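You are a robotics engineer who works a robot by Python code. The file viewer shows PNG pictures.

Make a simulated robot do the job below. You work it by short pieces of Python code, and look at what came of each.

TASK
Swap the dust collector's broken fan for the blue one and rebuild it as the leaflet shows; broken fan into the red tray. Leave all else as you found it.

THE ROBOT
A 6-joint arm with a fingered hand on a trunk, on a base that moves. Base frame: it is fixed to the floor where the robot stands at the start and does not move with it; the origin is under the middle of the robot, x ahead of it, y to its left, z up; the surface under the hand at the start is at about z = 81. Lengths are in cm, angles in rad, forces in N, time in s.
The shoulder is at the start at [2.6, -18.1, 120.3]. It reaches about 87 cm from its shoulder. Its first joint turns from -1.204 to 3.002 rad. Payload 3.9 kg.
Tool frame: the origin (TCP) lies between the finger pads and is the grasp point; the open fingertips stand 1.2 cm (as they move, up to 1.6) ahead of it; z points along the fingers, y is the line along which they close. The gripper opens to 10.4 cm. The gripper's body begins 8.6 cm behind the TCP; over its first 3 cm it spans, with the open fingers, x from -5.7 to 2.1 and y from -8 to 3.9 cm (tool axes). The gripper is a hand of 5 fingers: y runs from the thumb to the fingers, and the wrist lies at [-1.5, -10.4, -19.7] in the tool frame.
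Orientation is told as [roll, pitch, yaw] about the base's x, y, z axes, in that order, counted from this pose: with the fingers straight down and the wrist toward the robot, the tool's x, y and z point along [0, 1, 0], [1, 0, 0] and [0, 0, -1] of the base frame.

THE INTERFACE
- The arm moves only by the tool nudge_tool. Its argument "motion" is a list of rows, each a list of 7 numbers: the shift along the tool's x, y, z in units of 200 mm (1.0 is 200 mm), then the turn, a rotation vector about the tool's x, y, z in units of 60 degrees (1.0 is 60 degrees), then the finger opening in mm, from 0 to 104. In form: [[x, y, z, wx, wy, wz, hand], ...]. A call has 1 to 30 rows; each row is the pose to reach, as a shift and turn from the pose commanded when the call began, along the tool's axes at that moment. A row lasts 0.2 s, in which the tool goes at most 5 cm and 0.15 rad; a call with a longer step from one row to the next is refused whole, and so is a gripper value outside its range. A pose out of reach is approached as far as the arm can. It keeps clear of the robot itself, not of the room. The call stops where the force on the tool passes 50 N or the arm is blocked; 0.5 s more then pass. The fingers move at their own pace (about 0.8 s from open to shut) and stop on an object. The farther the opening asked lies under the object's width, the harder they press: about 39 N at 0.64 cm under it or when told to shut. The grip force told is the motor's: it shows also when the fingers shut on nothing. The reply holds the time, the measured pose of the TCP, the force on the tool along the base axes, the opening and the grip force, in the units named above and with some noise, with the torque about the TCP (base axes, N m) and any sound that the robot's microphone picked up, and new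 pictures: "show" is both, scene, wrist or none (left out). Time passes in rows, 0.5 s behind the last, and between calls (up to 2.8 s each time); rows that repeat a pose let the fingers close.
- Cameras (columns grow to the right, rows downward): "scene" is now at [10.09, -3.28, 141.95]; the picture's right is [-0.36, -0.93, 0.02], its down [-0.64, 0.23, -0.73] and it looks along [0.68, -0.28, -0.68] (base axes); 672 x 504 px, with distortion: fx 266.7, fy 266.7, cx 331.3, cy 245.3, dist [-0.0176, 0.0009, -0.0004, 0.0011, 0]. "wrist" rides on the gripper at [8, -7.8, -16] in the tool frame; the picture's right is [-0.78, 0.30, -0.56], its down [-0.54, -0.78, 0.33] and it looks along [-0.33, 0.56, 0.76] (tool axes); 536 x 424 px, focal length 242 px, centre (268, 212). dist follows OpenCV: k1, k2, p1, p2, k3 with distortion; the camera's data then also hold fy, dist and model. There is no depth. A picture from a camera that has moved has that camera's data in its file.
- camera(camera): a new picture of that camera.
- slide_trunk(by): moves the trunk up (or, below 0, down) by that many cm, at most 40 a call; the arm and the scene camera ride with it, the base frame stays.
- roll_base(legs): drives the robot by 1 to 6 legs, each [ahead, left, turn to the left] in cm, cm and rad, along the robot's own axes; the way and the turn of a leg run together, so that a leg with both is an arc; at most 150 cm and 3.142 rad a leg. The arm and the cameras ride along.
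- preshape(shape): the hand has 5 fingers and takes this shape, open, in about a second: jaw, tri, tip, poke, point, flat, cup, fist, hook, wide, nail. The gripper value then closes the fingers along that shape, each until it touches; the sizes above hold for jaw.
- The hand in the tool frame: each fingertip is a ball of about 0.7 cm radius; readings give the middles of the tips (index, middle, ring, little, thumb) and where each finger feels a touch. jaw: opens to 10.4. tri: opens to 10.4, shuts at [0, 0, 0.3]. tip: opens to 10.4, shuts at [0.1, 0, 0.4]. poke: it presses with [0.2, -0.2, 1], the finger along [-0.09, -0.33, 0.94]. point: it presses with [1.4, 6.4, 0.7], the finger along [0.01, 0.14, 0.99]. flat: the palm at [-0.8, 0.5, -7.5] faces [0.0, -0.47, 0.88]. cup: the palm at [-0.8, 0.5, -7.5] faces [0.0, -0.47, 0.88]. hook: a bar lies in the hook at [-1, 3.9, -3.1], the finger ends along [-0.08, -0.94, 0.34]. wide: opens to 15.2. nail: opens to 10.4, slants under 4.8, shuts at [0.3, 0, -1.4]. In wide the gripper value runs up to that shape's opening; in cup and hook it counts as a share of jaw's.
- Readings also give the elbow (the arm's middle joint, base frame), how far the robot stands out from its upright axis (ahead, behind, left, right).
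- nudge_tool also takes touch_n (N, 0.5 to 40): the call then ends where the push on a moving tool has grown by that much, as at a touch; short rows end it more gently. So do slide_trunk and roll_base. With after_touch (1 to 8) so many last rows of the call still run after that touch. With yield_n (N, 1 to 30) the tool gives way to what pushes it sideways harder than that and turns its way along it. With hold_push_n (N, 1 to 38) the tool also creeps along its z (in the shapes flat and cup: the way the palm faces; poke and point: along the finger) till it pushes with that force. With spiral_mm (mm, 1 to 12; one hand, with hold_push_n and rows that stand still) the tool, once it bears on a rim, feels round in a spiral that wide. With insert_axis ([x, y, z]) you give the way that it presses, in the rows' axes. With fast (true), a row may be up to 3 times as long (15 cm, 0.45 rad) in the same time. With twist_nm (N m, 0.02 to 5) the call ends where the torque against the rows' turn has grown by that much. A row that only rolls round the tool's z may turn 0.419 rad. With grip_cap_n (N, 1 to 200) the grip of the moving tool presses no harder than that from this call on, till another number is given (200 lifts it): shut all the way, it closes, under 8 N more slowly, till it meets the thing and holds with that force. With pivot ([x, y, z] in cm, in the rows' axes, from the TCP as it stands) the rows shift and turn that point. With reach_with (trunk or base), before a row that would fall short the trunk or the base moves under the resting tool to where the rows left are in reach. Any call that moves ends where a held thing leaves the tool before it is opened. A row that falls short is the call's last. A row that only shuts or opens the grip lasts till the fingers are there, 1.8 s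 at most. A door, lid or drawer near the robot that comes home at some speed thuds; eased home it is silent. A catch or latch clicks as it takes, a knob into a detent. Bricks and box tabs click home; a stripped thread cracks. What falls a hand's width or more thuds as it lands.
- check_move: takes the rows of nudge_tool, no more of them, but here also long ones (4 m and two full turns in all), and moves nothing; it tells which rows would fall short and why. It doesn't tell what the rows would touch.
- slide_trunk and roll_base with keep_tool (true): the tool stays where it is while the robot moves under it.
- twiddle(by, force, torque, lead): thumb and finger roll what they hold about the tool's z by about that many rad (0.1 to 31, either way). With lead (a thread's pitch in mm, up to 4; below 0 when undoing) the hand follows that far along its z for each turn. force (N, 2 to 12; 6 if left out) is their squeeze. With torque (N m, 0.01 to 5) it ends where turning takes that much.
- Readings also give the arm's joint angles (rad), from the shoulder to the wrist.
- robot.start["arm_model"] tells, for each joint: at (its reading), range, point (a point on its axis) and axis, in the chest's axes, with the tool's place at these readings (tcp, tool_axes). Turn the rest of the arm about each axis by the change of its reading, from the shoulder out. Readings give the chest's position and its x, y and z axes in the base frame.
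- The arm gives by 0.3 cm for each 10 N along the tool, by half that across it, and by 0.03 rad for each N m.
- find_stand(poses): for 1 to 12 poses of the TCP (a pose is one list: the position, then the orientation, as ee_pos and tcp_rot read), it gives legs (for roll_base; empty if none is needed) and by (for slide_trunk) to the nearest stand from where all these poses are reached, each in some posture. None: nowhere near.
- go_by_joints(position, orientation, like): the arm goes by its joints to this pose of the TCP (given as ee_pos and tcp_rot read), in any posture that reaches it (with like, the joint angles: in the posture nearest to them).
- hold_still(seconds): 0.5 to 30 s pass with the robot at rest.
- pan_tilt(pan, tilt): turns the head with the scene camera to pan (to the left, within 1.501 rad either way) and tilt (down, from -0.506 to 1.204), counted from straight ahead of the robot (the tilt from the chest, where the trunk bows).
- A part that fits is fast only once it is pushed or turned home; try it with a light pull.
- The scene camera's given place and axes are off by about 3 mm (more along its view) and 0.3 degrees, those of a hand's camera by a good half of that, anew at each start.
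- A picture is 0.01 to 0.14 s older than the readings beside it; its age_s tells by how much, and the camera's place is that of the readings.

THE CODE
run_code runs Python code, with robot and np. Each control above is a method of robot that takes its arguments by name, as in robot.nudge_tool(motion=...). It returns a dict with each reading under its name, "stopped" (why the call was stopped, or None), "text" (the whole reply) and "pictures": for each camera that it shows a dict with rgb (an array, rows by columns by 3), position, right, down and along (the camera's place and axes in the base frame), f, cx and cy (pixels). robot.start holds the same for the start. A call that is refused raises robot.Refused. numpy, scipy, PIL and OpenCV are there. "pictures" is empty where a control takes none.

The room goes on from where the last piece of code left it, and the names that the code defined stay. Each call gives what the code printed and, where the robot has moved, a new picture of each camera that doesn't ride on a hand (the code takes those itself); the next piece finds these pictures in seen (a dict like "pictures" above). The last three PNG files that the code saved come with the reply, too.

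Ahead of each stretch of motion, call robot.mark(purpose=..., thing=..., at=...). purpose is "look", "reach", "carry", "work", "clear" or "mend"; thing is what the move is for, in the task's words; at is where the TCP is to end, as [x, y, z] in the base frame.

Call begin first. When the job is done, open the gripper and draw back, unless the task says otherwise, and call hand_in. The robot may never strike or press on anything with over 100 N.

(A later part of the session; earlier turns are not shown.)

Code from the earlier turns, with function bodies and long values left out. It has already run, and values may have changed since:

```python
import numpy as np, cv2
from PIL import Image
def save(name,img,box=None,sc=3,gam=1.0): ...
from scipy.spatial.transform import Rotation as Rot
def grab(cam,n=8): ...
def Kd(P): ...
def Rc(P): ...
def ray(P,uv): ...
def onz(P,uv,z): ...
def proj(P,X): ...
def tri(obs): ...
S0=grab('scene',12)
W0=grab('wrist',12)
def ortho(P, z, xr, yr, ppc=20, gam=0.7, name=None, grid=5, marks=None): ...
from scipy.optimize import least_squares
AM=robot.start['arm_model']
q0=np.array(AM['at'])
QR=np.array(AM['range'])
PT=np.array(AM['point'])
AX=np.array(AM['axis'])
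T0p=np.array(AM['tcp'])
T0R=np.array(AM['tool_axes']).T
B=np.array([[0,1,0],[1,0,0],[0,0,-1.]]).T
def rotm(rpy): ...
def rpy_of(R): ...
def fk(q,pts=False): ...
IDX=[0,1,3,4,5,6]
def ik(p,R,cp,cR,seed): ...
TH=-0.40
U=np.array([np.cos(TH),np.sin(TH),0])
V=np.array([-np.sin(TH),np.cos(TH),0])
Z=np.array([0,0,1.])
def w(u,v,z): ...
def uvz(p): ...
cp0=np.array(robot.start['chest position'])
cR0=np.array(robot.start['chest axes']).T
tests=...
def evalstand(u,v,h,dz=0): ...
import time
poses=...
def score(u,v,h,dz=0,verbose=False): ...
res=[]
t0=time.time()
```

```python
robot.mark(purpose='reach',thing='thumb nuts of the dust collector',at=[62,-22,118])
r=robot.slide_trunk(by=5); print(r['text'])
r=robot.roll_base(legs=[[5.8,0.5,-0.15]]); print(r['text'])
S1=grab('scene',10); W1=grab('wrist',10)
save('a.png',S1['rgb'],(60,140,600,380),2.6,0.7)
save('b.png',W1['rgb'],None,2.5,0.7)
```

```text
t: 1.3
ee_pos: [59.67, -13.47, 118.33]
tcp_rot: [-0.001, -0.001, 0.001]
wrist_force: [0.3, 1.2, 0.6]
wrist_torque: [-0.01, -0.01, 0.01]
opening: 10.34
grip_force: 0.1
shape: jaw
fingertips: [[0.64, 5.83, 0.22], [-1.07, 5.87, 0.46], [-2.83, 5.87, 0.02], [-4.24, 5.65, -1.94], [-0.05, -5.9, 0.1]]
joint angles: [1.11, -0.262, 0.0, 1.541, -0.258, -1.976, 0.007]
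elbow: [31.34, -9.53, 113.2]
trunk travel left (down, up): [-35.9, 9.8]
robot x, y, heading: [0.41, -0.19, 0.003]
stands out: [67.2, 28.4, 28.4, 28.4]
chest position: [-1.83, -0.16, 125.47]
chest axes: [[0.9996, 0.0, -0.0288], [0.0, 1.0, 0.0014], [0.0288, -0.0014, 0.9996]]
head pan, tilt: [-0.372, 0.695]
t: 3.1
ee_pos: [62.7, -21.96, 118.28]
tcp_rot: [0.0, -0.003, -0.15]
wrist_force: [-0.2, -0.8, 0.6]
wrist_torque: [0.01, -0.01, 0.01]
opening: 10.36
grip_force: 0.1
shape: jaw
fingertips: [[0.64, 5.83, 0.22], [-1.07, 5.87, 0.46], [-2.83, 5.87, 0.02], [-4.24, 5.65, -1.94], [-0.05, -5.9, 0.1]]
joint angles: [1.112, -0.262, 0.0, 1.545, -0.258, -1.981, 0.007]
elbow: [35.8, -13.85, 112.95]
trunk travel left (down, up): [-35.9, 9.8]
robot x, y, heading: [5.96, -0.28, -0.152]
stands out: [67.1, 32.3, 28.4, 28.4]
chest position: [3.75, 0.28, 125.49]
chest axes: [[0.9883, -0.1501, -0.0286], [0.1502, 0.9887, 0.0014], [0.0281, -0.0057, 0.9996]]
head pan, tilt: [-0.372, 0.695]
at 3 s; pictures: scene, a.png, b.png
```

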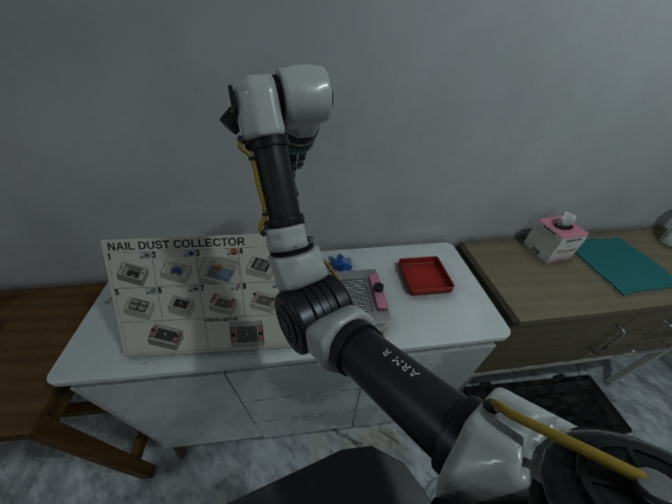

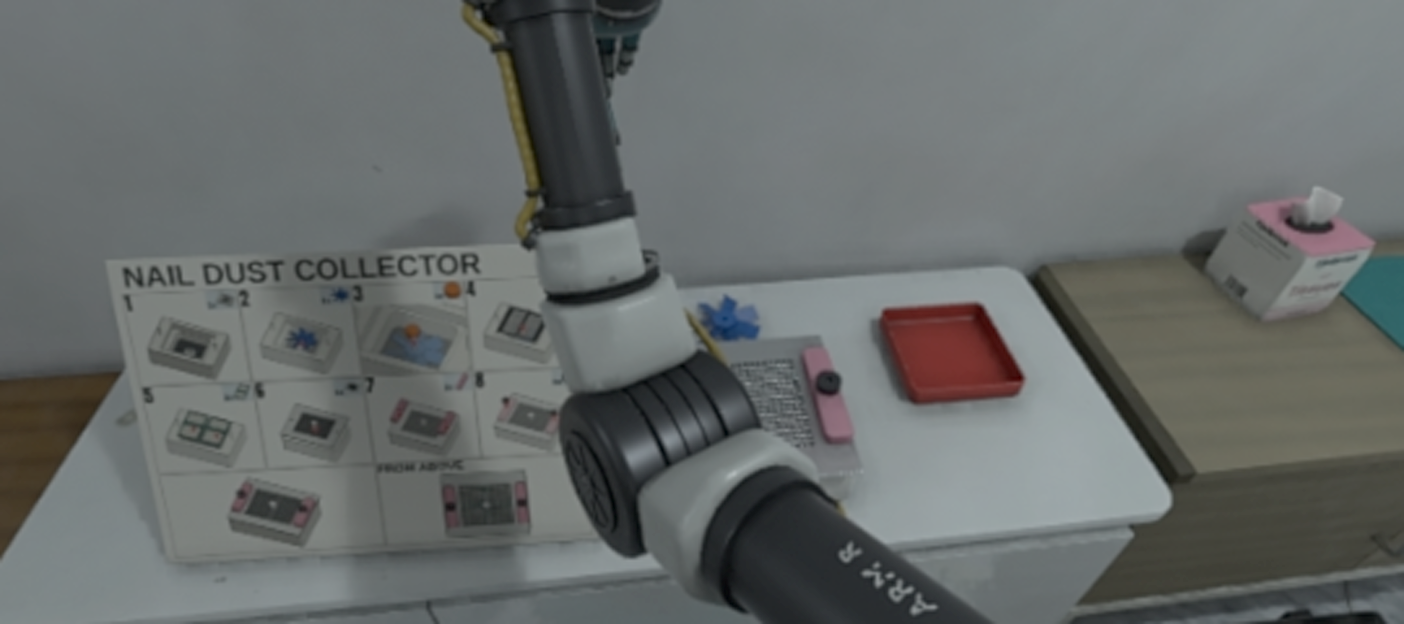

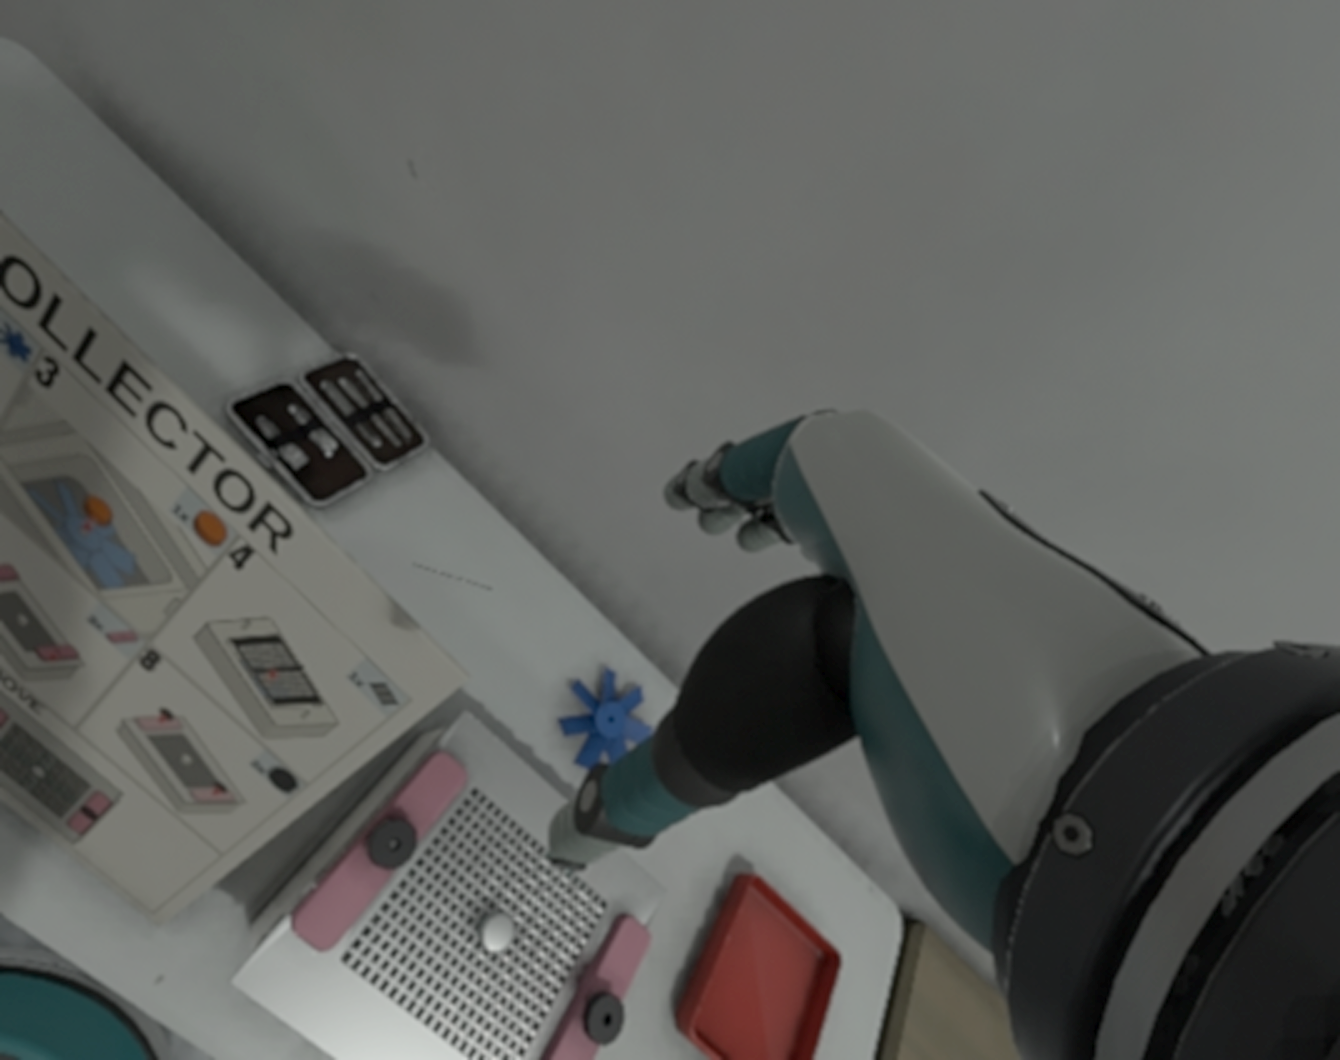

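```python
def T(obs):
    X,e=tri(obs); print(np.round(uvz(X),2),[tuple(x) for x in np.array(e).tolist()]); return X
def px(x,y,box=(0,0),sc=1): return ((x+0.5)/sc-0.5+box[0],(y+0.5)/sc-0.5+box[1])
print('Lnut'); T([(S0,px(201,291,(300,210),6)),(W1,px(394,845,sc=2.5))])
print('Rnut'); T([(S0,px(622,309,(300,210),6)),(W1,px(607,1019,sc=2.5)),(S1,px(829,380,(60,140),2.6))])
print('knob'); T([(S0,px(408,318,(300,210),6)),(W1,px(498,933,sc=2.5)),(W0,px(508,759,sc=2))])
print('blue'); T([(S0,px(392,165,(300,210),6)),(W1,px(611,719,sc=2.5)),(S1,px(724,314,(60,140),2.6))])
print('lid BR'); T([(S0,px(612,216,(300,210),6)),(W1,px(664,888,sc=2.5)),(W0,px(623,748,sc=2))])
print('lid BL'); T([(S0,px(175,200,(300,210),6)),(W1,px(471,711,sc=2.5)),(W0,px(496,585,sc=2))])
print('lid FL'); T([(W1,px(233,978,sc=2.5)),(W0,px(319,764,sc=2))])
print('lid FR'); T([(S0,px(677,522,(300,210),6)),(S1,px(863,472,(60,140),2.6))])
print('leaf TR'); T([(S0,px(759,101,(60,160),3)),(W1,px(467,675,sc=2.5))])
print('leaf BR'); T([(W0,px(256,706,sc=2)),(W1,px(161,922,sc=2.5))])
print('speck'); T([(W0,px(249,754,sc=2)),(W1,px(159,978,sc=2.5)),(S0,px(476,637,(300,210),6))])
print('tray BL'); T([(S0,px(772,188,(300,210),6)),(W1,px(750,875,sc=2.5))])
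print('cab corner'); T([(S0,px(1313,220,(60,160),3)),(W1,px(908,920,sc=2.5)),(S1,px(1045,266,(60,140),2.6))])
print(list(robot.camera(camera='wrist').keys()))
```

```text
Lnut
[59.7   0.97 91.35] [(-0.6, 0.2), (1.0, 0.4)]
Rnut
[ 59.64 -17.63  91.09] [(-0.4, 0.5), (1.8, 0.6), (-0.5, 0.2)]
knob
[59.62 -8.22 90.09] [(-0.8, 0.4), (1.2, 0.4), (0.2, 0.1)]
blue
[78.16 -9.37 83.17] [(-0.8, -0.2), (2.0, 0.5), (-0.4, 1.0)]
lid BR
[ 68.77 -19.07  88.08] [(-1.1, 0.8), (1.6, 1.0), (0.4, -0.5)]
lid BL
[68.65  2.08 88.78] [(0.6, -0.5), (0.3, 2.3), (-1.4, -2.6)]
lid FL
[50.75  2.74 88.66] [(-0.1, 1.2), (0.1, -1.2)]
lid FR
[ 48.93 -18.33  90.37] [(0.2, 0.0), (-0.2, 0.0)]
leaf TR
[ 64.88   6.41 107.71] [(-0.9, 0.2), (1.8, 0.9)]
leaf BR
[50.22  7.37 82.12] [(-0.0, 0.5), (-0.0, -0.5)]
speck
[47.81 -0.23 83.03] [(22.5, 30.3), (27.2, 25.8), (-43.7, -0.7)]
tray BL
[ 76.06 -29.74  83.73] [(-1.4, 1.0), (2.3, 0.7)]
cab corner
[ 88.63 -60.75  77.33] [(-1.2, 2.0), (5.7, 1.2), (-2.0, 1.4)]
['stopped', 'text', 'taken', 'pictures']
at 3 s; pictures: none, as the robot has not moved
```

```python
from scipy.spatial.transform import Slerp
ST={'r':r}
def cur():
    r=ST['r']; return np.array(r['ee_pos'],float),rotm(r['tcp_rot'])
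def Y(yaw,roll=0,pitch=0): # yaw counted from the counter's depth axis
    return rotm([roll,pitch,TH+yaw])
def brief(r):
    ST['r']=r
    p=uvz(r['ee_pos']); a=np.array(r['tcp_rot'])-[0,0,TH]; F=np.array(r['wrist_force'])
    print('t%.1f uvz'%r['t'],np.round(p,2),'rot',np.round(a,3),'F',np.round(uvz(F),1),'T',np.round(uvz(r['wrist_torque']),2),'open',r['opening'],'grip',r['grip_force'],'stop:',r['stopped'])
    known=('t:','ee_pos','tcp_rot','wrist_force','wrist_torque','opening','grip_force','shape','fingertips','joint angles','elbow','trunk travel','robot x','stands out','chest','head pan')
    for l in r['text'].split('\n'):
        if not l.startswith(known): print('   |',l)
    return r
def mkrows(wps,op0,step=3.5,astep=0.12,base=None,ease=True,rnd=2.0):
    p0,R0=base if base is not None else cur()
    P=[p0]+[np.array(x[0],float) for x in wps]; Rs=[R0]+[x[1] for x in wps]; O=[op0]+[x[2] for x in wps]
    L=[0]
    for i in range(1,len(P)):
        L.append(L[-1]+max(np.linalg.norm(P[i]-P[i-1])/step,Rot.from_matrix(Rs[i-1].T@Rs[i]).magnitude()/astep,1e-3))
    L=np.array(L); sl=Slerp(L,Rot.from_matrix(np.array(Rs))); P=np.array(P)
    n=int(np.ceil(L[-1]))+(2 if ease and L[-1]>1.5 else 0); n=max(n,1)
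    sp=np.ones(n)
    if ease and n>=4: sp[0]=0.5; sp[-1]=0.3; sp[-2]=0.7
    s=np.cumsum(sp)/sp.sum()*L[-1]; s[-1]=L[-1]
    rows=[]
    for t in s:
        p=np.array([np.interp(t,L,P[:,k]) for k in range(3)]); R=sl(min(t,L[-1])).as_matrix()
        rows.append(list(R0.T@(p-p0)/20)+list(Rot.from_matrix(R0.T@R).as_rotvec()/(np.pi/3))+[float(np.interp(t,L,O))])
    return [[float(x) for x in r_] for r_ in rows]
def go(wps,op0=None,step=3.5,astep=0.12,base=None,hold=0,ease=True,check=False,**kw):
    if op0 is None: op0=ST.get('op',104)
    rows=mkrows(wps,op0,step,astep,base,ease); rows+= [rows[-1]]*hold
    if check:
        print(len(rows),robot.check_move(motion=rows)['text']); return
    r=robot.nudge_tool(motion=rows,**kw); ST['op']=rows[-1][6]
    return brief(r)
def tips():
    r=ST['r']; print('tips',r['fingertips'],'q',r['joint angles'],'trunk',r['trunk travel left (down, up)'])
def look(name='c.png',n=6,box=None,sc=2.5,gam=0.75):
    P=grab('wrist',n); save(name,P['rgb'],box,sc,gam); return P
def orthoU(P,z,ur,vr,ppc=40,gam=0.75,name=None,grid=1,marks=None,circ=None):
    us=ur[1]-(np.arange(int((ur[1]-ur[0])*ppc)))/ppc; vs=vr[1]-np.arange(int((vr[1]-vr[0])*ppc))/ppc
    Vv,Uu=np.meshgrid(vs,us)
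    X=Uu.ravel()[:,None]*U+Vv.ravel()[:,None]*V+z*Z
    uv=proj(P,X).astype(np.float32)
    im=cv2.remap(P['rgb'],uv[:,0].reshape(Uu.shape),uv[:,1].reshape(Uu.shape),cv2.INTER_CUBIC)
    im=(255*(im/255.)**gam).astype(np.uint8).copy()
    if grid:
        for x in np.arange(np.ceil(ur[0]/grid)*grid,ur[1],grid):
            r=int(round((ur[1]-x)*ppc)); cv2.putText(im,'%g'%x,(2,r+4),0,0.42,(255,255,0),1)
            for y in np.arange(np.ceil(vr[0]/grid)*grid,vr[1],grid):
                cv2.drawMarker(im,(int(round((vr[1]-y)*ppc)),r),(255,255,0),0,3,1)
        for y in np.arange(np.ceil(vr[0]/grid)*grid,vr[1],grid):
            c=int(round((vr[1]-y)*ppc)); cv2.putText(im,'%g'%y,(c-12,12),0,0.42,(255,255,0),1)
    if marks is not None:
        for m in marks: cv2.drawMarker(im,(int(round((vr[1]-m[1])*ppc)),int(round((ur[1]-m[0])*ppc))),(0,255,0),0,11,1)
    if circ is not None:
        for m in circ: cv2.circle(im,(int(round((vr[1]-m[1])*ppc)),int(round((ur[1]-m[0])*ppc))),int(round(m[2]*ppc)),(0,255,0),1,cv2.LINE_AA)
    if name: Image.fromarray(im).save(name)
    return im
robot.mark(purpose='reach',thing='right thumb nut',at=list(w(59.6,-17.6,96)))
brief(robot.preshape(shape='tip')); ST['op']=104; tips()
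wp=[(w(61,-10,110),Y(0.25),80),(w(59.6,-17.6,101),Y(0.25),55),(w(59.6,-17.6,96),Y(0.25),48)]
go(wp,check=True)
go(wp); tips()
W2=look()
```

```text
t4.0 uvz [ 66.33   4.19 118.25] rot [ 0.    -0.003  0.25 ] F [-0.   0.3  0.6] T [ 0.03 -0.01  0.04] open 9.88 grip 0.0 stop: None
tips [[0.03, 5.81, 0.24], [-0.87, -0.27, -4.38], [-2.48, -0.68, -5.14], [-3.58, -0.98, -5.5], [-0.05, -5.9, 0.1]] q [1.112, -0.262, 0.0, 1.543, -0.258, -1.979, 0.007] trunk [-35.9, 9.8]
12 would fall short: row 2, 3, 4, 5, 6, 7, 8, 9 (row 2: joint 5 at its end (1 is at the shoulder); short by 1.7 cm and 0.0 rad; another posture of the arm reaches the last pose; with reach_with the robot looks for a place from which the rows are in reach)
fingertips at the last pose, as now bent (base frame): [[53.6, -40.3, 96.0], [47.4, -40.2, 100.6], [46.8, -41.8, 101.5], [46.4, -42.8, 101.8], [42.0, -38.5, 96.1]]
t5.5 uvz [ 65.25   1.66 116.77] rot [-0.003 -0.009  0.249] F [ 0.2 -0.1  0.2] T [ 0.03 -0.01  0.04] open 9.57 grip 0.2 stop: None
   | out of reach, approached as far as the arm can: row 2 (row 2: joint 5 at its end (1 is at the shoulder); short by 1.7 cm and 0.0 rad)
   | joints allow a turn about the tool's z of: [1.047, 0.0]
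tips [[0.01, 5.41, 0.42], [-0.92, -0.39, -4.7], [-2.52, -0.83, -5.6], [-3.73, -0.99, -6.21], [0.01, -5.6, 0.29]] q [1.045, -0.223, 0.0, 1.651, -0.234, -2.011, -0.023] trunk [-35.9, 9.8]
at 6 s; pictures: scene, c.png
```

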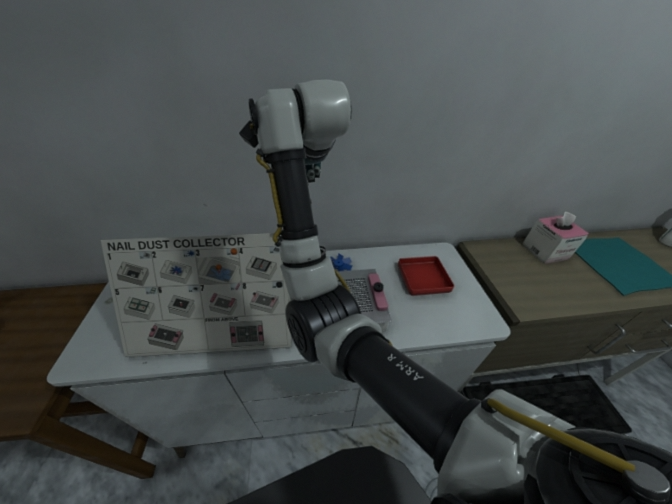

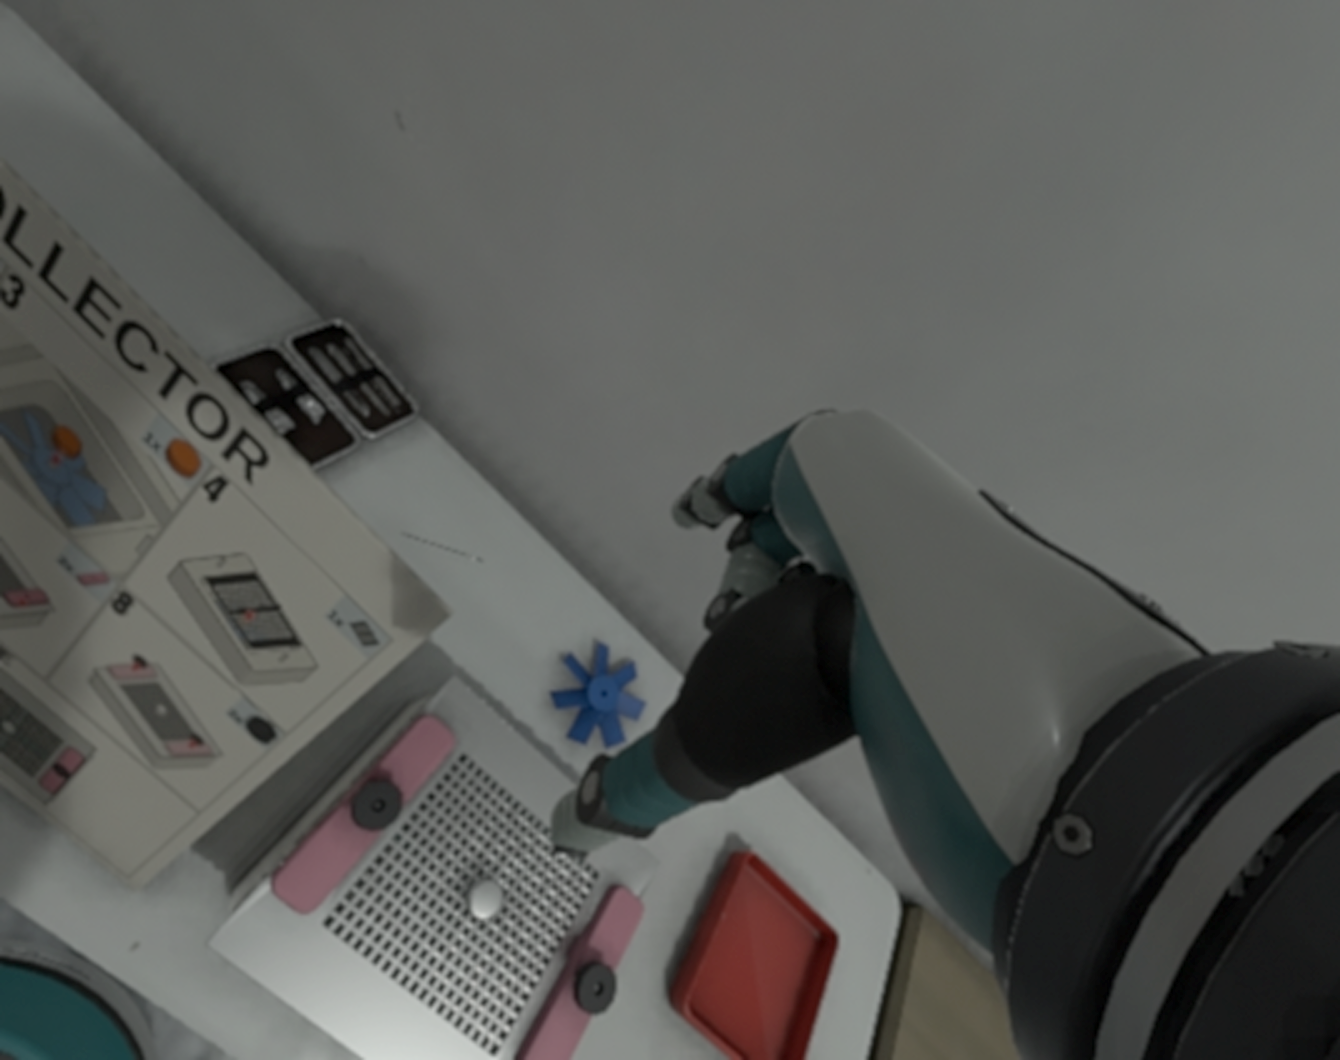

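```python
def go(wps,op0=None,step=3.5,astep=0.12,base=None,hold=0,ease=True,check=False,**kw):
    if op0 is None: op0=ST.get('op',104)
    rows=mkrows(wps,op0,step,astep,base,ease); rows+= [rows[-1]]*hold
    c=robot.check_move(motion=rows)['text']
    if check: print(len(rows),c.split('\n')[0]); return
    if 'fall short' in c.split('\n')[0] and not c.startswith('no'): raise RuntimeError(c)
    r=robot.nudge_tool(motion=rows,**kw); ST['op']=rows[-1][6]
    return brief(r)
ST['op']=96
wp=[(w(65.5,-7,108),Y(0.25),78),(w(62,-15.5,100.5),Y(0.25),58),(w(59.6,-17.6,96),Y(0.25),48)]
go(wp,check=True)
go(wp); tips()
W2=look()
```

```text
11 every row is in reach
t8.2 uvz [ 59.61 -17.88  96.19] rot [ 0.004 -0.003  0.25 ] F [0.7 0.4 0.3] T [-0.   -0.02  0.03] open 4.73 grip 0.1 stop: None
   | joints allow a turn about the tool's z of: [1.396, -1.396]
tips [[-0.03, 3.11, 0.44], [-0.92, -0.39, -4.7], [-2.51, -0.7, -5.46], [-3.6, -0.83, -6.08], [0.03, -3.06, 0.3]] q [0.26, 0.511, 0.0, 2.094, 0.466, -1.621, 0.246] trunk [-35.9, 9.8]
at 8 s; pictures: scene, c.png
```

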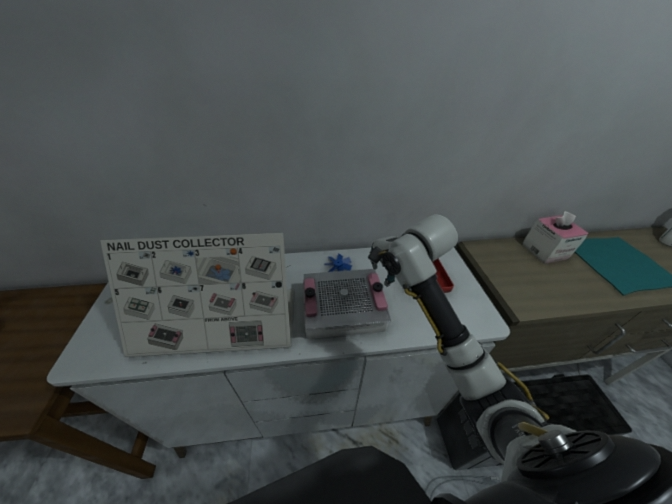

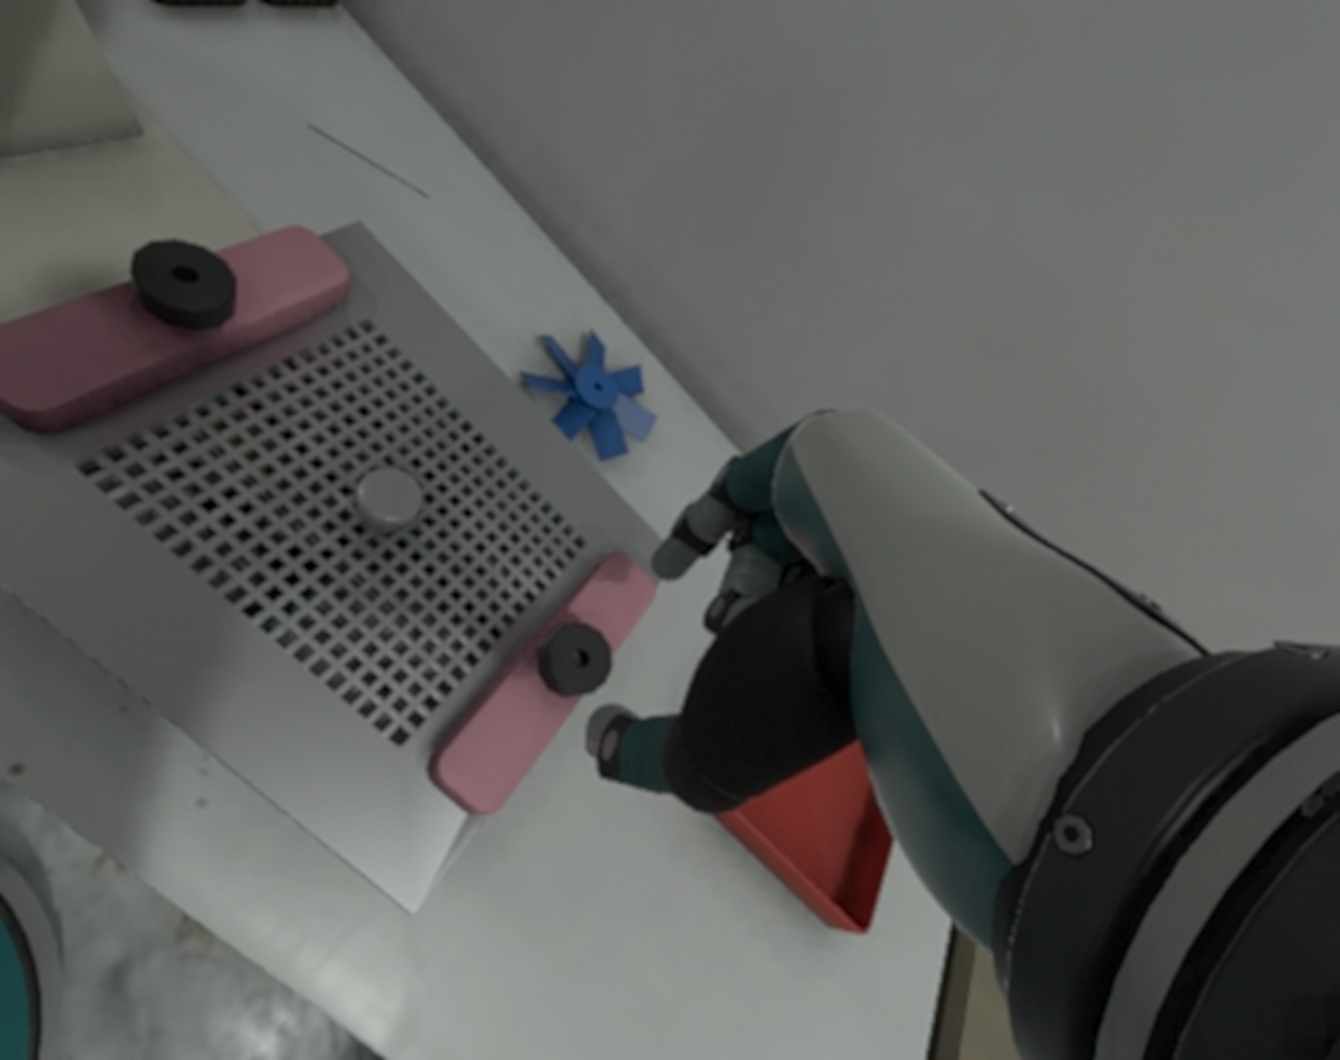

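```python
S2=grab('scene',10)
p=lambda x,y: px(x,y,sc=2.5)
print('Lnut'); T([(W2,p(185,274)),(W1,p(394,845))])
print('Rnut'); T([(W2,p(581,658)),(W1,p(607,1019))])
print('knob'); T([(W2,p(390,494)),(W1,p(498,933)),(W0,px(508,759,sc=2))])
print('blue'); T([(W2,p(598,386)),(W1,p(611,719))])
print('lidBL'); T([(W2,p(359,222)),(W1,p(471,711))])
print('scratch'); T([(W2,p(308,125)),(W1,p(413,564))]); T([(W2,p(428,196)),(W1,p(493,590))])
print('speck'); T([(W2,p(16,768)),(W1,p(159,978)),(W0,px(249,754,sc=2))])
orthoU(W2,88.0,(48,71),(-21,5),45,name='a.png');
orthoU(W2,89.3,(48,71),(-21,5),45,name='b.png');
orthoU(S2,81,(42,90),(-62,10),18,name='c.png',grid=5);
```

```text
Lnut
[59.8   1.01 91.07] [(-1.8, 0.1), (0.8, -0.5)]
Rnut
[ 59.64 -17.47  90.96] [(-1.2, 0.1), (0.7, -0.1)]
knob
[59.65 -8.21 89.91] [(-1.2, 0.1), (0.9, 0.0), (-0.3, -0.3)]
blue
[78.46 -9.4  82.11] [(-0.8, 0.0), (0.5, -0.0)]
lidBL
[69.04  2.31 88.09] [(0.5, -0.0), (-0.3, 0.1)]
scratch
[77.17 13.3  80.51] [(-1.0, -0.0), (0.6, -0.2)]
[80.34  6.79 80.69] [(-0.5, 0.0), (0.3, -0.1)]
speck
[45.    0.1  52.76] [(-3.2, -8.4), (15.2, -1.3), (-11.8, 5.2)]
at 8 s; pictures: a.png, b.png, c.png
```

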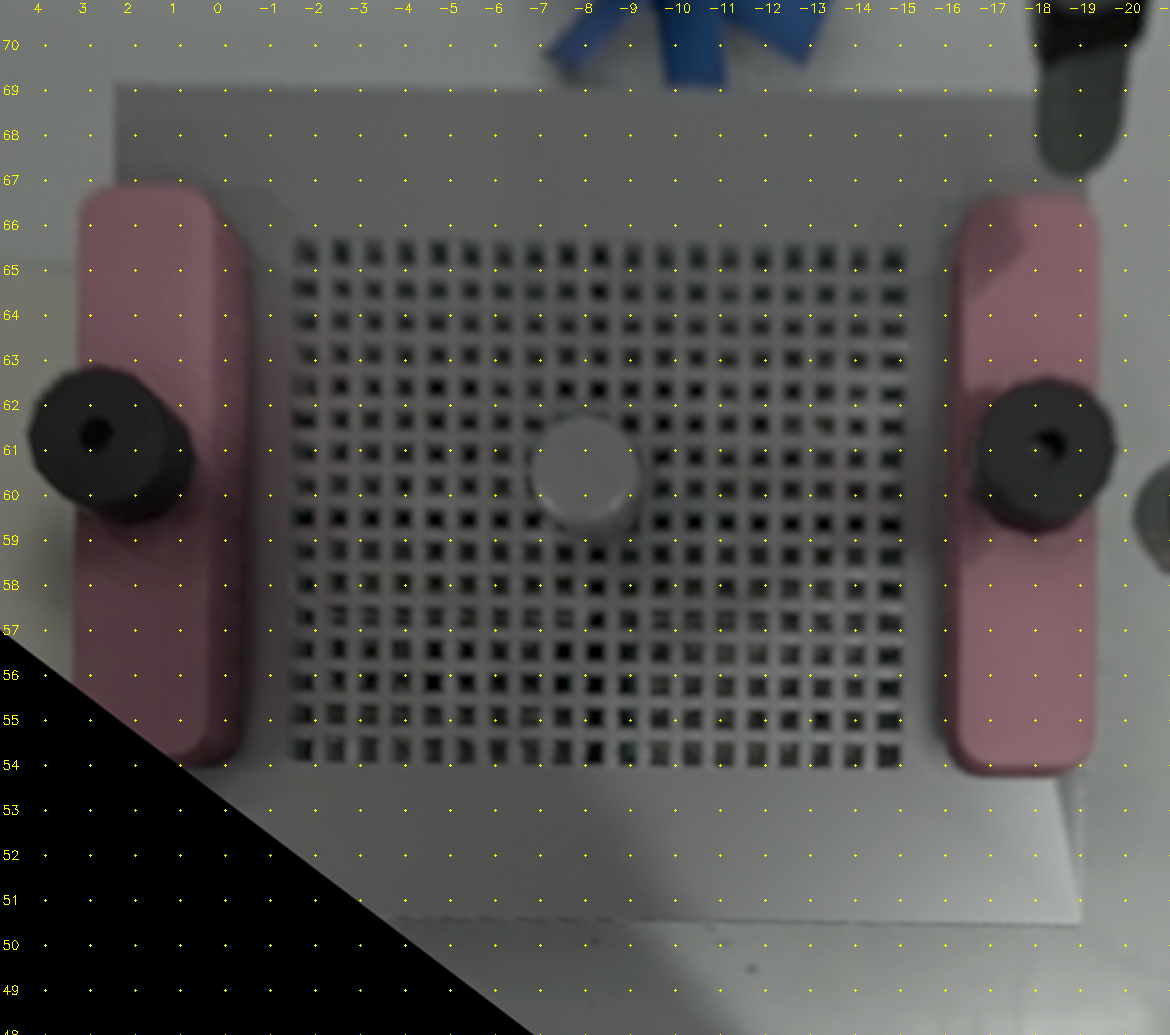

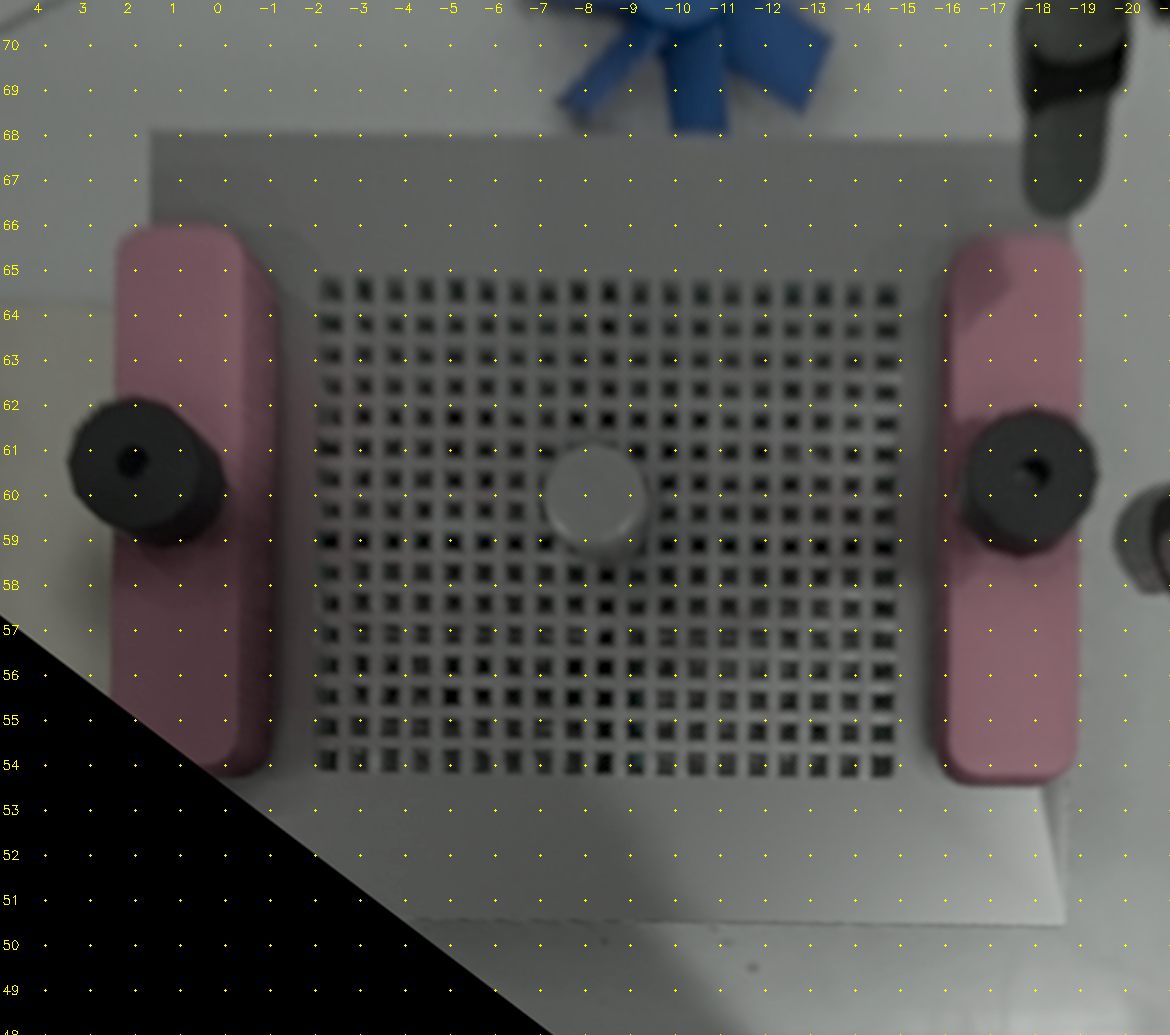

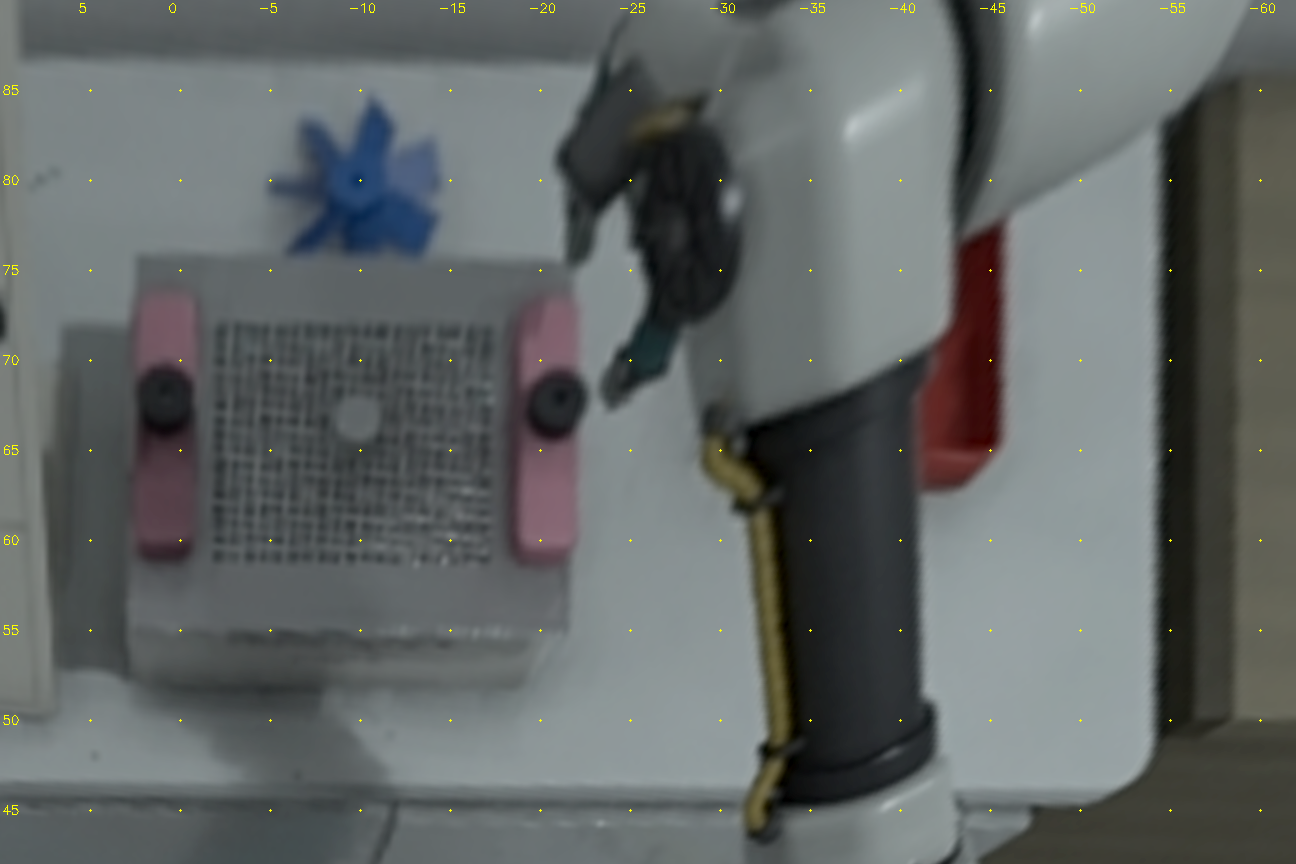

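```python
def overlay(P,pts,name,box=None,sc=5,gam=0.7,rad=None):
    box=box or (0,0,P['rgb'].shape[1],P['rgb'].shape[0])
    a=cv2.resize(P['rgb'][box[1]:box[3],box[0]:box[2]],None,fx=sc,fy=sc,interpolation=cv2.INTER_CUBIC)
    a=(255*(a/255.)**gam).astype(np.uint8).copy()
    for X in pts:
        uv=proj(P,X)[0]; c=(int(round((uv[0]-box[0]+0.5)*sc-0.5)),int(round((uv[1]-box[1]+0.5)*sc-0.5)))
        cv2.drawMarker(a,c,(0,255,0),0,7,1)
        if rad: cv2.circle(a,c,int(rad*P['f']*sc/((np.array(X)-P['position'])@P['along'])),(0,255,0),1,cv2.LINE_AA)
    Image.fromarray(a).save(name)
p0,R0=cur()
CAMP=R0.T@(W2['position']-p0); CAMR=Rc(W2)@R0
print(CAMP,CAMR)
ft=np.array(ST['r']['fingertips'])
overlay(W2,[p0+R0@ft[0],p0+R0@ft[4]],'a.png',(200,180,320,320),8,rad=0.7)
save('b.png',S2['rgb'],(95,225,300,365),7,0.7)
```

```text
[  7.996  -7.826 -15.962] [[-0.775  0.297 -0.557]
 [-0.534 -0.778  0.329]
 [-0.336  0.553  0.762]]
at 8 s; pictures: a.png, b.png
```

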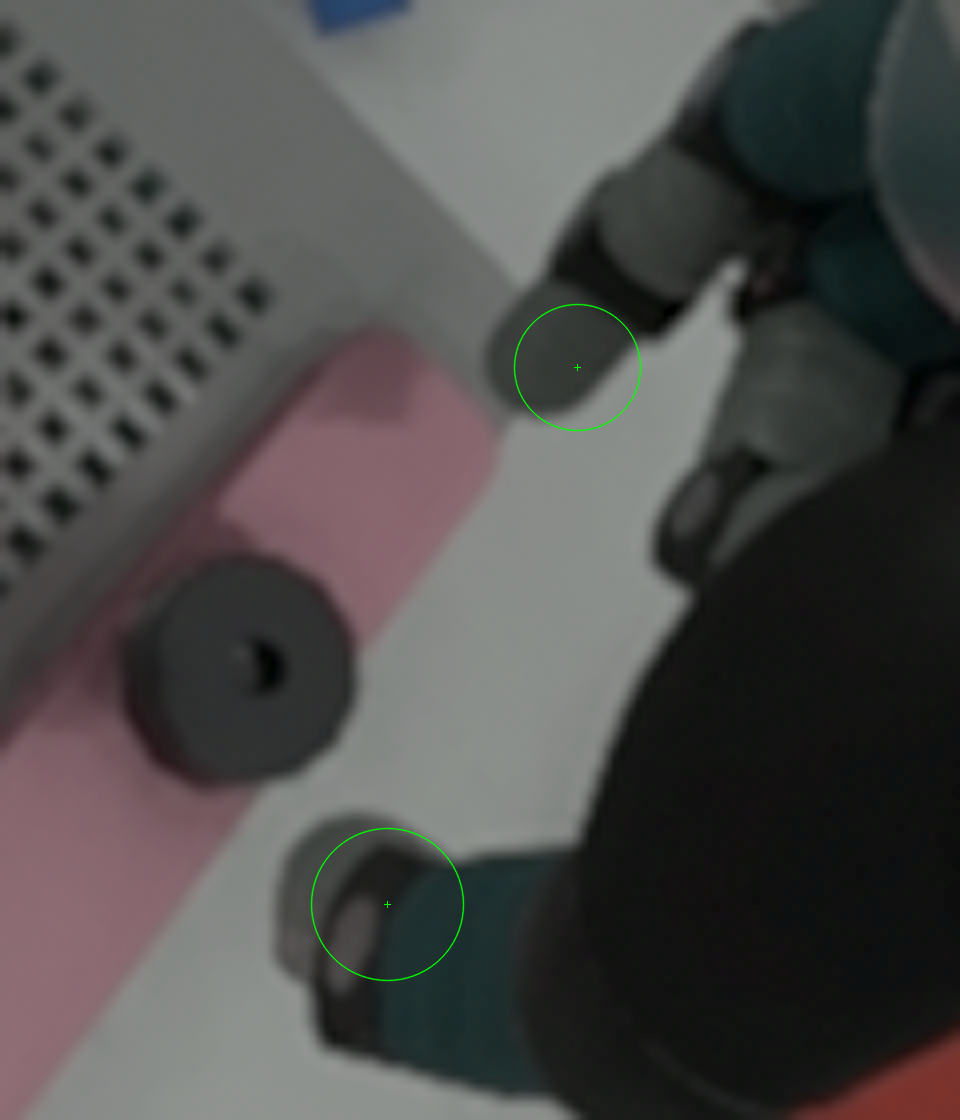

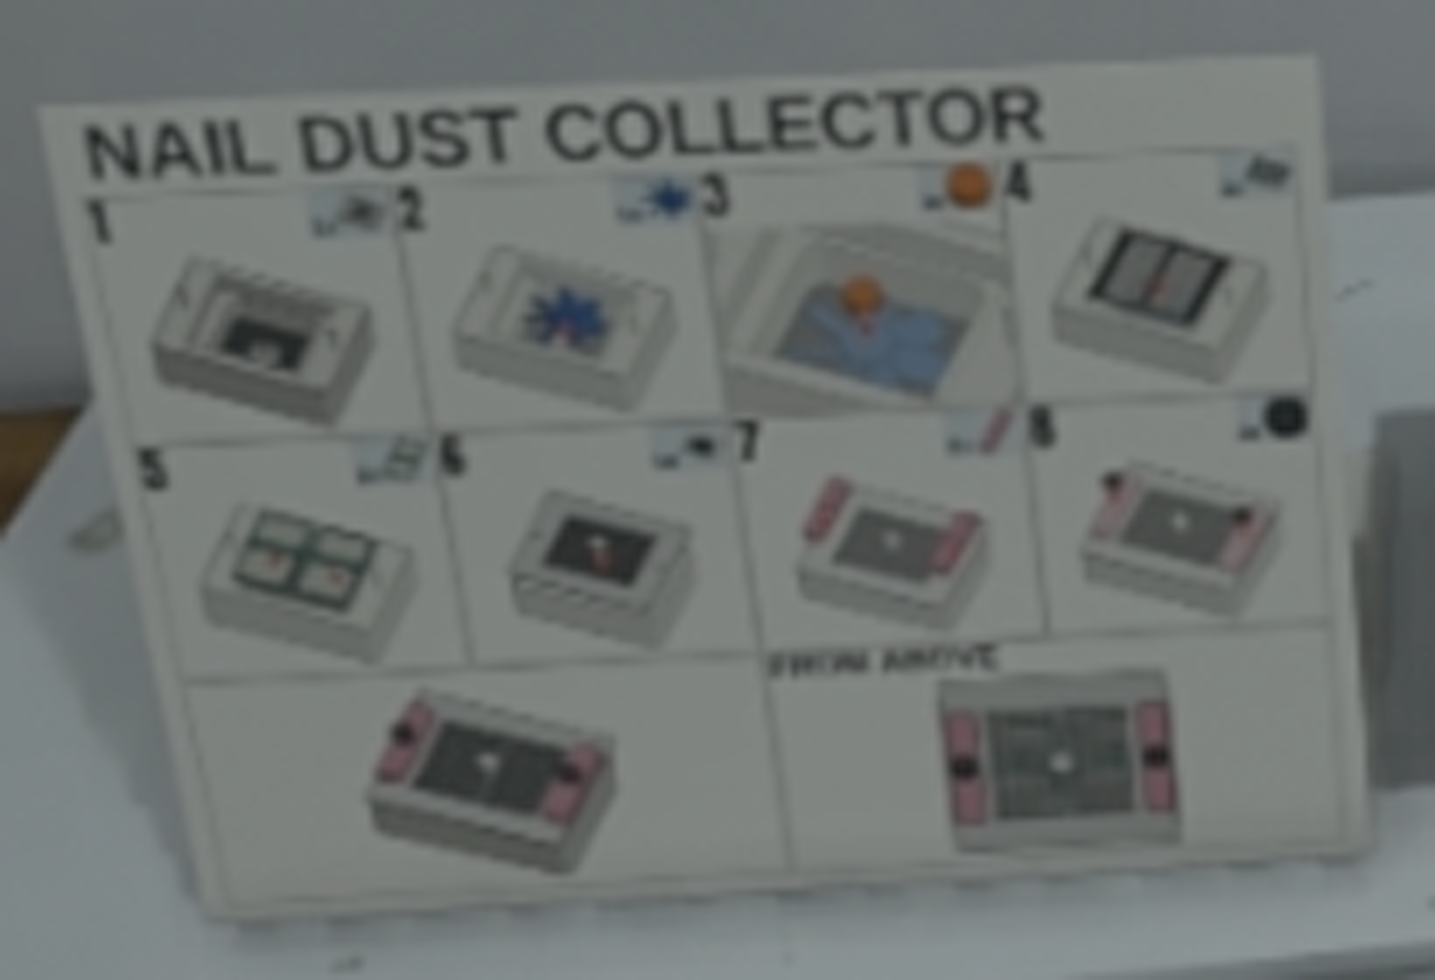

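```python
CAL={'wrist':np.zeros(6),'scene':np.zeros(6)}
def fixP(P,d=None):
    if P.get('fixed'): P=P['raw']
    if d is None: d=CAL['scene' if 'dist' in P else 'wrist']
    R=Rc(P); u_,s_,vt=np.linalg.svd(R); R=u_@vt
    Q=dict(P); Rn=Rot.from_rotvec(d[3:]).as_matrix()@R
    Q['position']=np.array(P['position'])+R.T@d[:3]; Q['right'],Q['down'],Q['along']=Rn; Q['fixed']=True; Q['raw']=P
    return Q
OBS={}; KN=[]
def ob(n,*a):
    OBS.setdefault(n,[]).extend(a)
s0=lambda x,y: (S0,px(x,y,(300,210),6))
ob('Lnut',(W2,p(185,274)),(W1,p(394,845)),s0(201,291))
ob('Rnut',(W2,p(581,658)),(W1,p(607,1019)),s0(622,309))
ob('knob',(W2,p(390,494)),(W1,p(498,933)),(W0,px(508,759,sc=2)),s0(408,318))
ob('blue',(W2,p(598,386)),(W1,p(611,719)),s0(392,165))
ob('lidBL',(W2,p(359,222)),(W1,p(471,711)),s0(175,200))
ob('lidBR',(W1,p(664,888)),(W0,px(623,748,sc=2)),s0(612,216))
ob('sc1',(W2,p(308,125)),(W1,p(413,564))); ob('sc2',(W2,p(428,196)),(W1,p(493,590)))
KN.append((W2,p0+R0@ft[0],px(548,352,(200,180),8),0.8)); KN.append((W2,p0+R0@ft[4],px(355,890,(200,180),8),1.0))
PTS={}
def ba(verbose=True):
    names=list(OBS); X0=np.concatenate([tri(OBS[n])[0] for n in names])
    def f(x):
        dw,ds=x[:6],x[6:12]; res=[dw[:3]/0.2,dw[3:]/0.003,ds[:3]/0.35,ds[3:]/0.005]; cache={}
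        def g(P):
            if id(P) not in cache: cache[id(P)]=fixP(P,ds if 'dist' in P else dw)
            return cache[id(P)]
        for i,n in enumerate(names):
            for P,uv in OBS[n]: res.append((proj(g(P),x[12+3*i:15+3*i])[0]-uv)/0.6)
        for P,X,uv,s in KN: res.append((proj(g(P),X)[0]-uv)/s)
        return np.concatenate(res)
    r=least_squares(f,np.r_[np.zeros(12),X0],loss='soft_l1',f_scale=2.0)
    CAL['wrist'],CAL['scene']=r.x[:6],r.x[6:12]
    for i,n in enumerate(names): PTS[n]=r.x[12+3*i:15+3*i]
    if verbose:
        print('wrist',CAL['wrist'],'in tool',CAMR.T@CAL['wrist'][:3],'scene',CAL['scene'])
        for n in names: print(n,np.round(uvz(PTS[n]),2),[np.round(proj(fixP(P),PTS[n])[0]-uv,1).tolist() for P,uv in OBS[n]])
        print([np.round(proj(fixP(P),X)[0]-uv,1).tolist() for P,X,uv,s in KN])
ba()
```

```text
wrist [ 0.208  0.157 -0.011 -0.001 -0.004  0.003] in tool [-0.242 -0.067 -0.073] scene [ 0.114 -0.017  0.152  0.001 -0.    -0.   ]
Lnut [59.9   0.63 91.17] [[-0.3, 0.1], [0.5, -0.3], [0.2, -0.1]]
Rnut [ 59.78 -17.85  91.09] [[-0.2, 0.1], [0.3, -0.0], [-0.0, -0.1]]
knob [59.79 -8.58 90.02] [[0.0, -0.1], [0.6, 0.0], [-0.7, 0.1], [0.1, -0.1]]
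blue [78.59 -9.77 82.36] [[-0.0, -0.1], [0.4, 0.1], [-0.2, 0.5]]
lidBL [69.11  2.04 88.13] [[0.4, -0.1], [-1.3, 0.1], [0.3, -0.2]]
lidBR [ 68.97 -19.4   88.12] [[0.9, 0.7], [-0.5, -0.5], [-0.4, 0.0]]
sc1 [77.28 12.92 80.6 ] [[-0.2, 0.1], [0.4, -0.1]]
sc2 [80.44  6.43 80.82] [[0.0, -0.0], [-0.0, 0.0]]
[[0.3, 0.4], [-0.1, -0.1]]
at 8 s; pictures: none, as the robot has not moved
```

```python
robot.mark(purpose='reach',thing='right thumb nut',at=list(w(59.78,-17.85,90.9)))
go([(w(59.78,-17.85,90.9),Y(0.25),38)],step=2.0)
W3=fixP(grab('wrist',4)); save('a.png',W3['rgb'],(180,170,330,320),6,0.7)
robot.mark(purpose='work',thing='right thumb nut',at=list(w(59.78,-17.85,91.3)))
r=brief(robot.twiddle(by=-9.5,lead=-1.25,force=7)); tips()
W4=fixP(grab('wrist',4)); save('b.png',W4['rgb'],(180,170,330,320),6,0.7)
```

```text
t9.8 uvz [ 59.81 -17.84  91.29] rot [-0.003 -0.001  0.251] F [-0.4  0.2  9.9] T [ 0.06 -0.18  0.01] open 3.85 grip 0.1 stop: None
   | touch: [[0.31, 2.66, 1.19], -, -, -, [0.32, -3.07, 1.21]]
   | joints allow a turn about the tool's z of: [1.745, -1.571]
t75.8 uvz [ 59.6  -17.55  91.65] rot [-0.002 -0.007  1.372] F [ 0.3  0.7 -0.9] T [0.   0.   0.02] open 3.57 grip 0.0 stop: None
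   | mean force: [0.11, 0.42, -0.03]
   | fingers rolled: -9.495
   | strokes: 6
tips [[0.07, 2.33, 0.38], [-0.83, -0.4, -4.69], [-2.52, -0.72, -5.62], [-3.64, -0.84, -6.19], [0.0, -2.54, 0.32]] q [0.412, 0.644, 0.0, 1.705, 1.23, -1.669, -0.869] trunk [-35.9, 9.8]
at 76 s; pictures: scene, a.png, b.png
```

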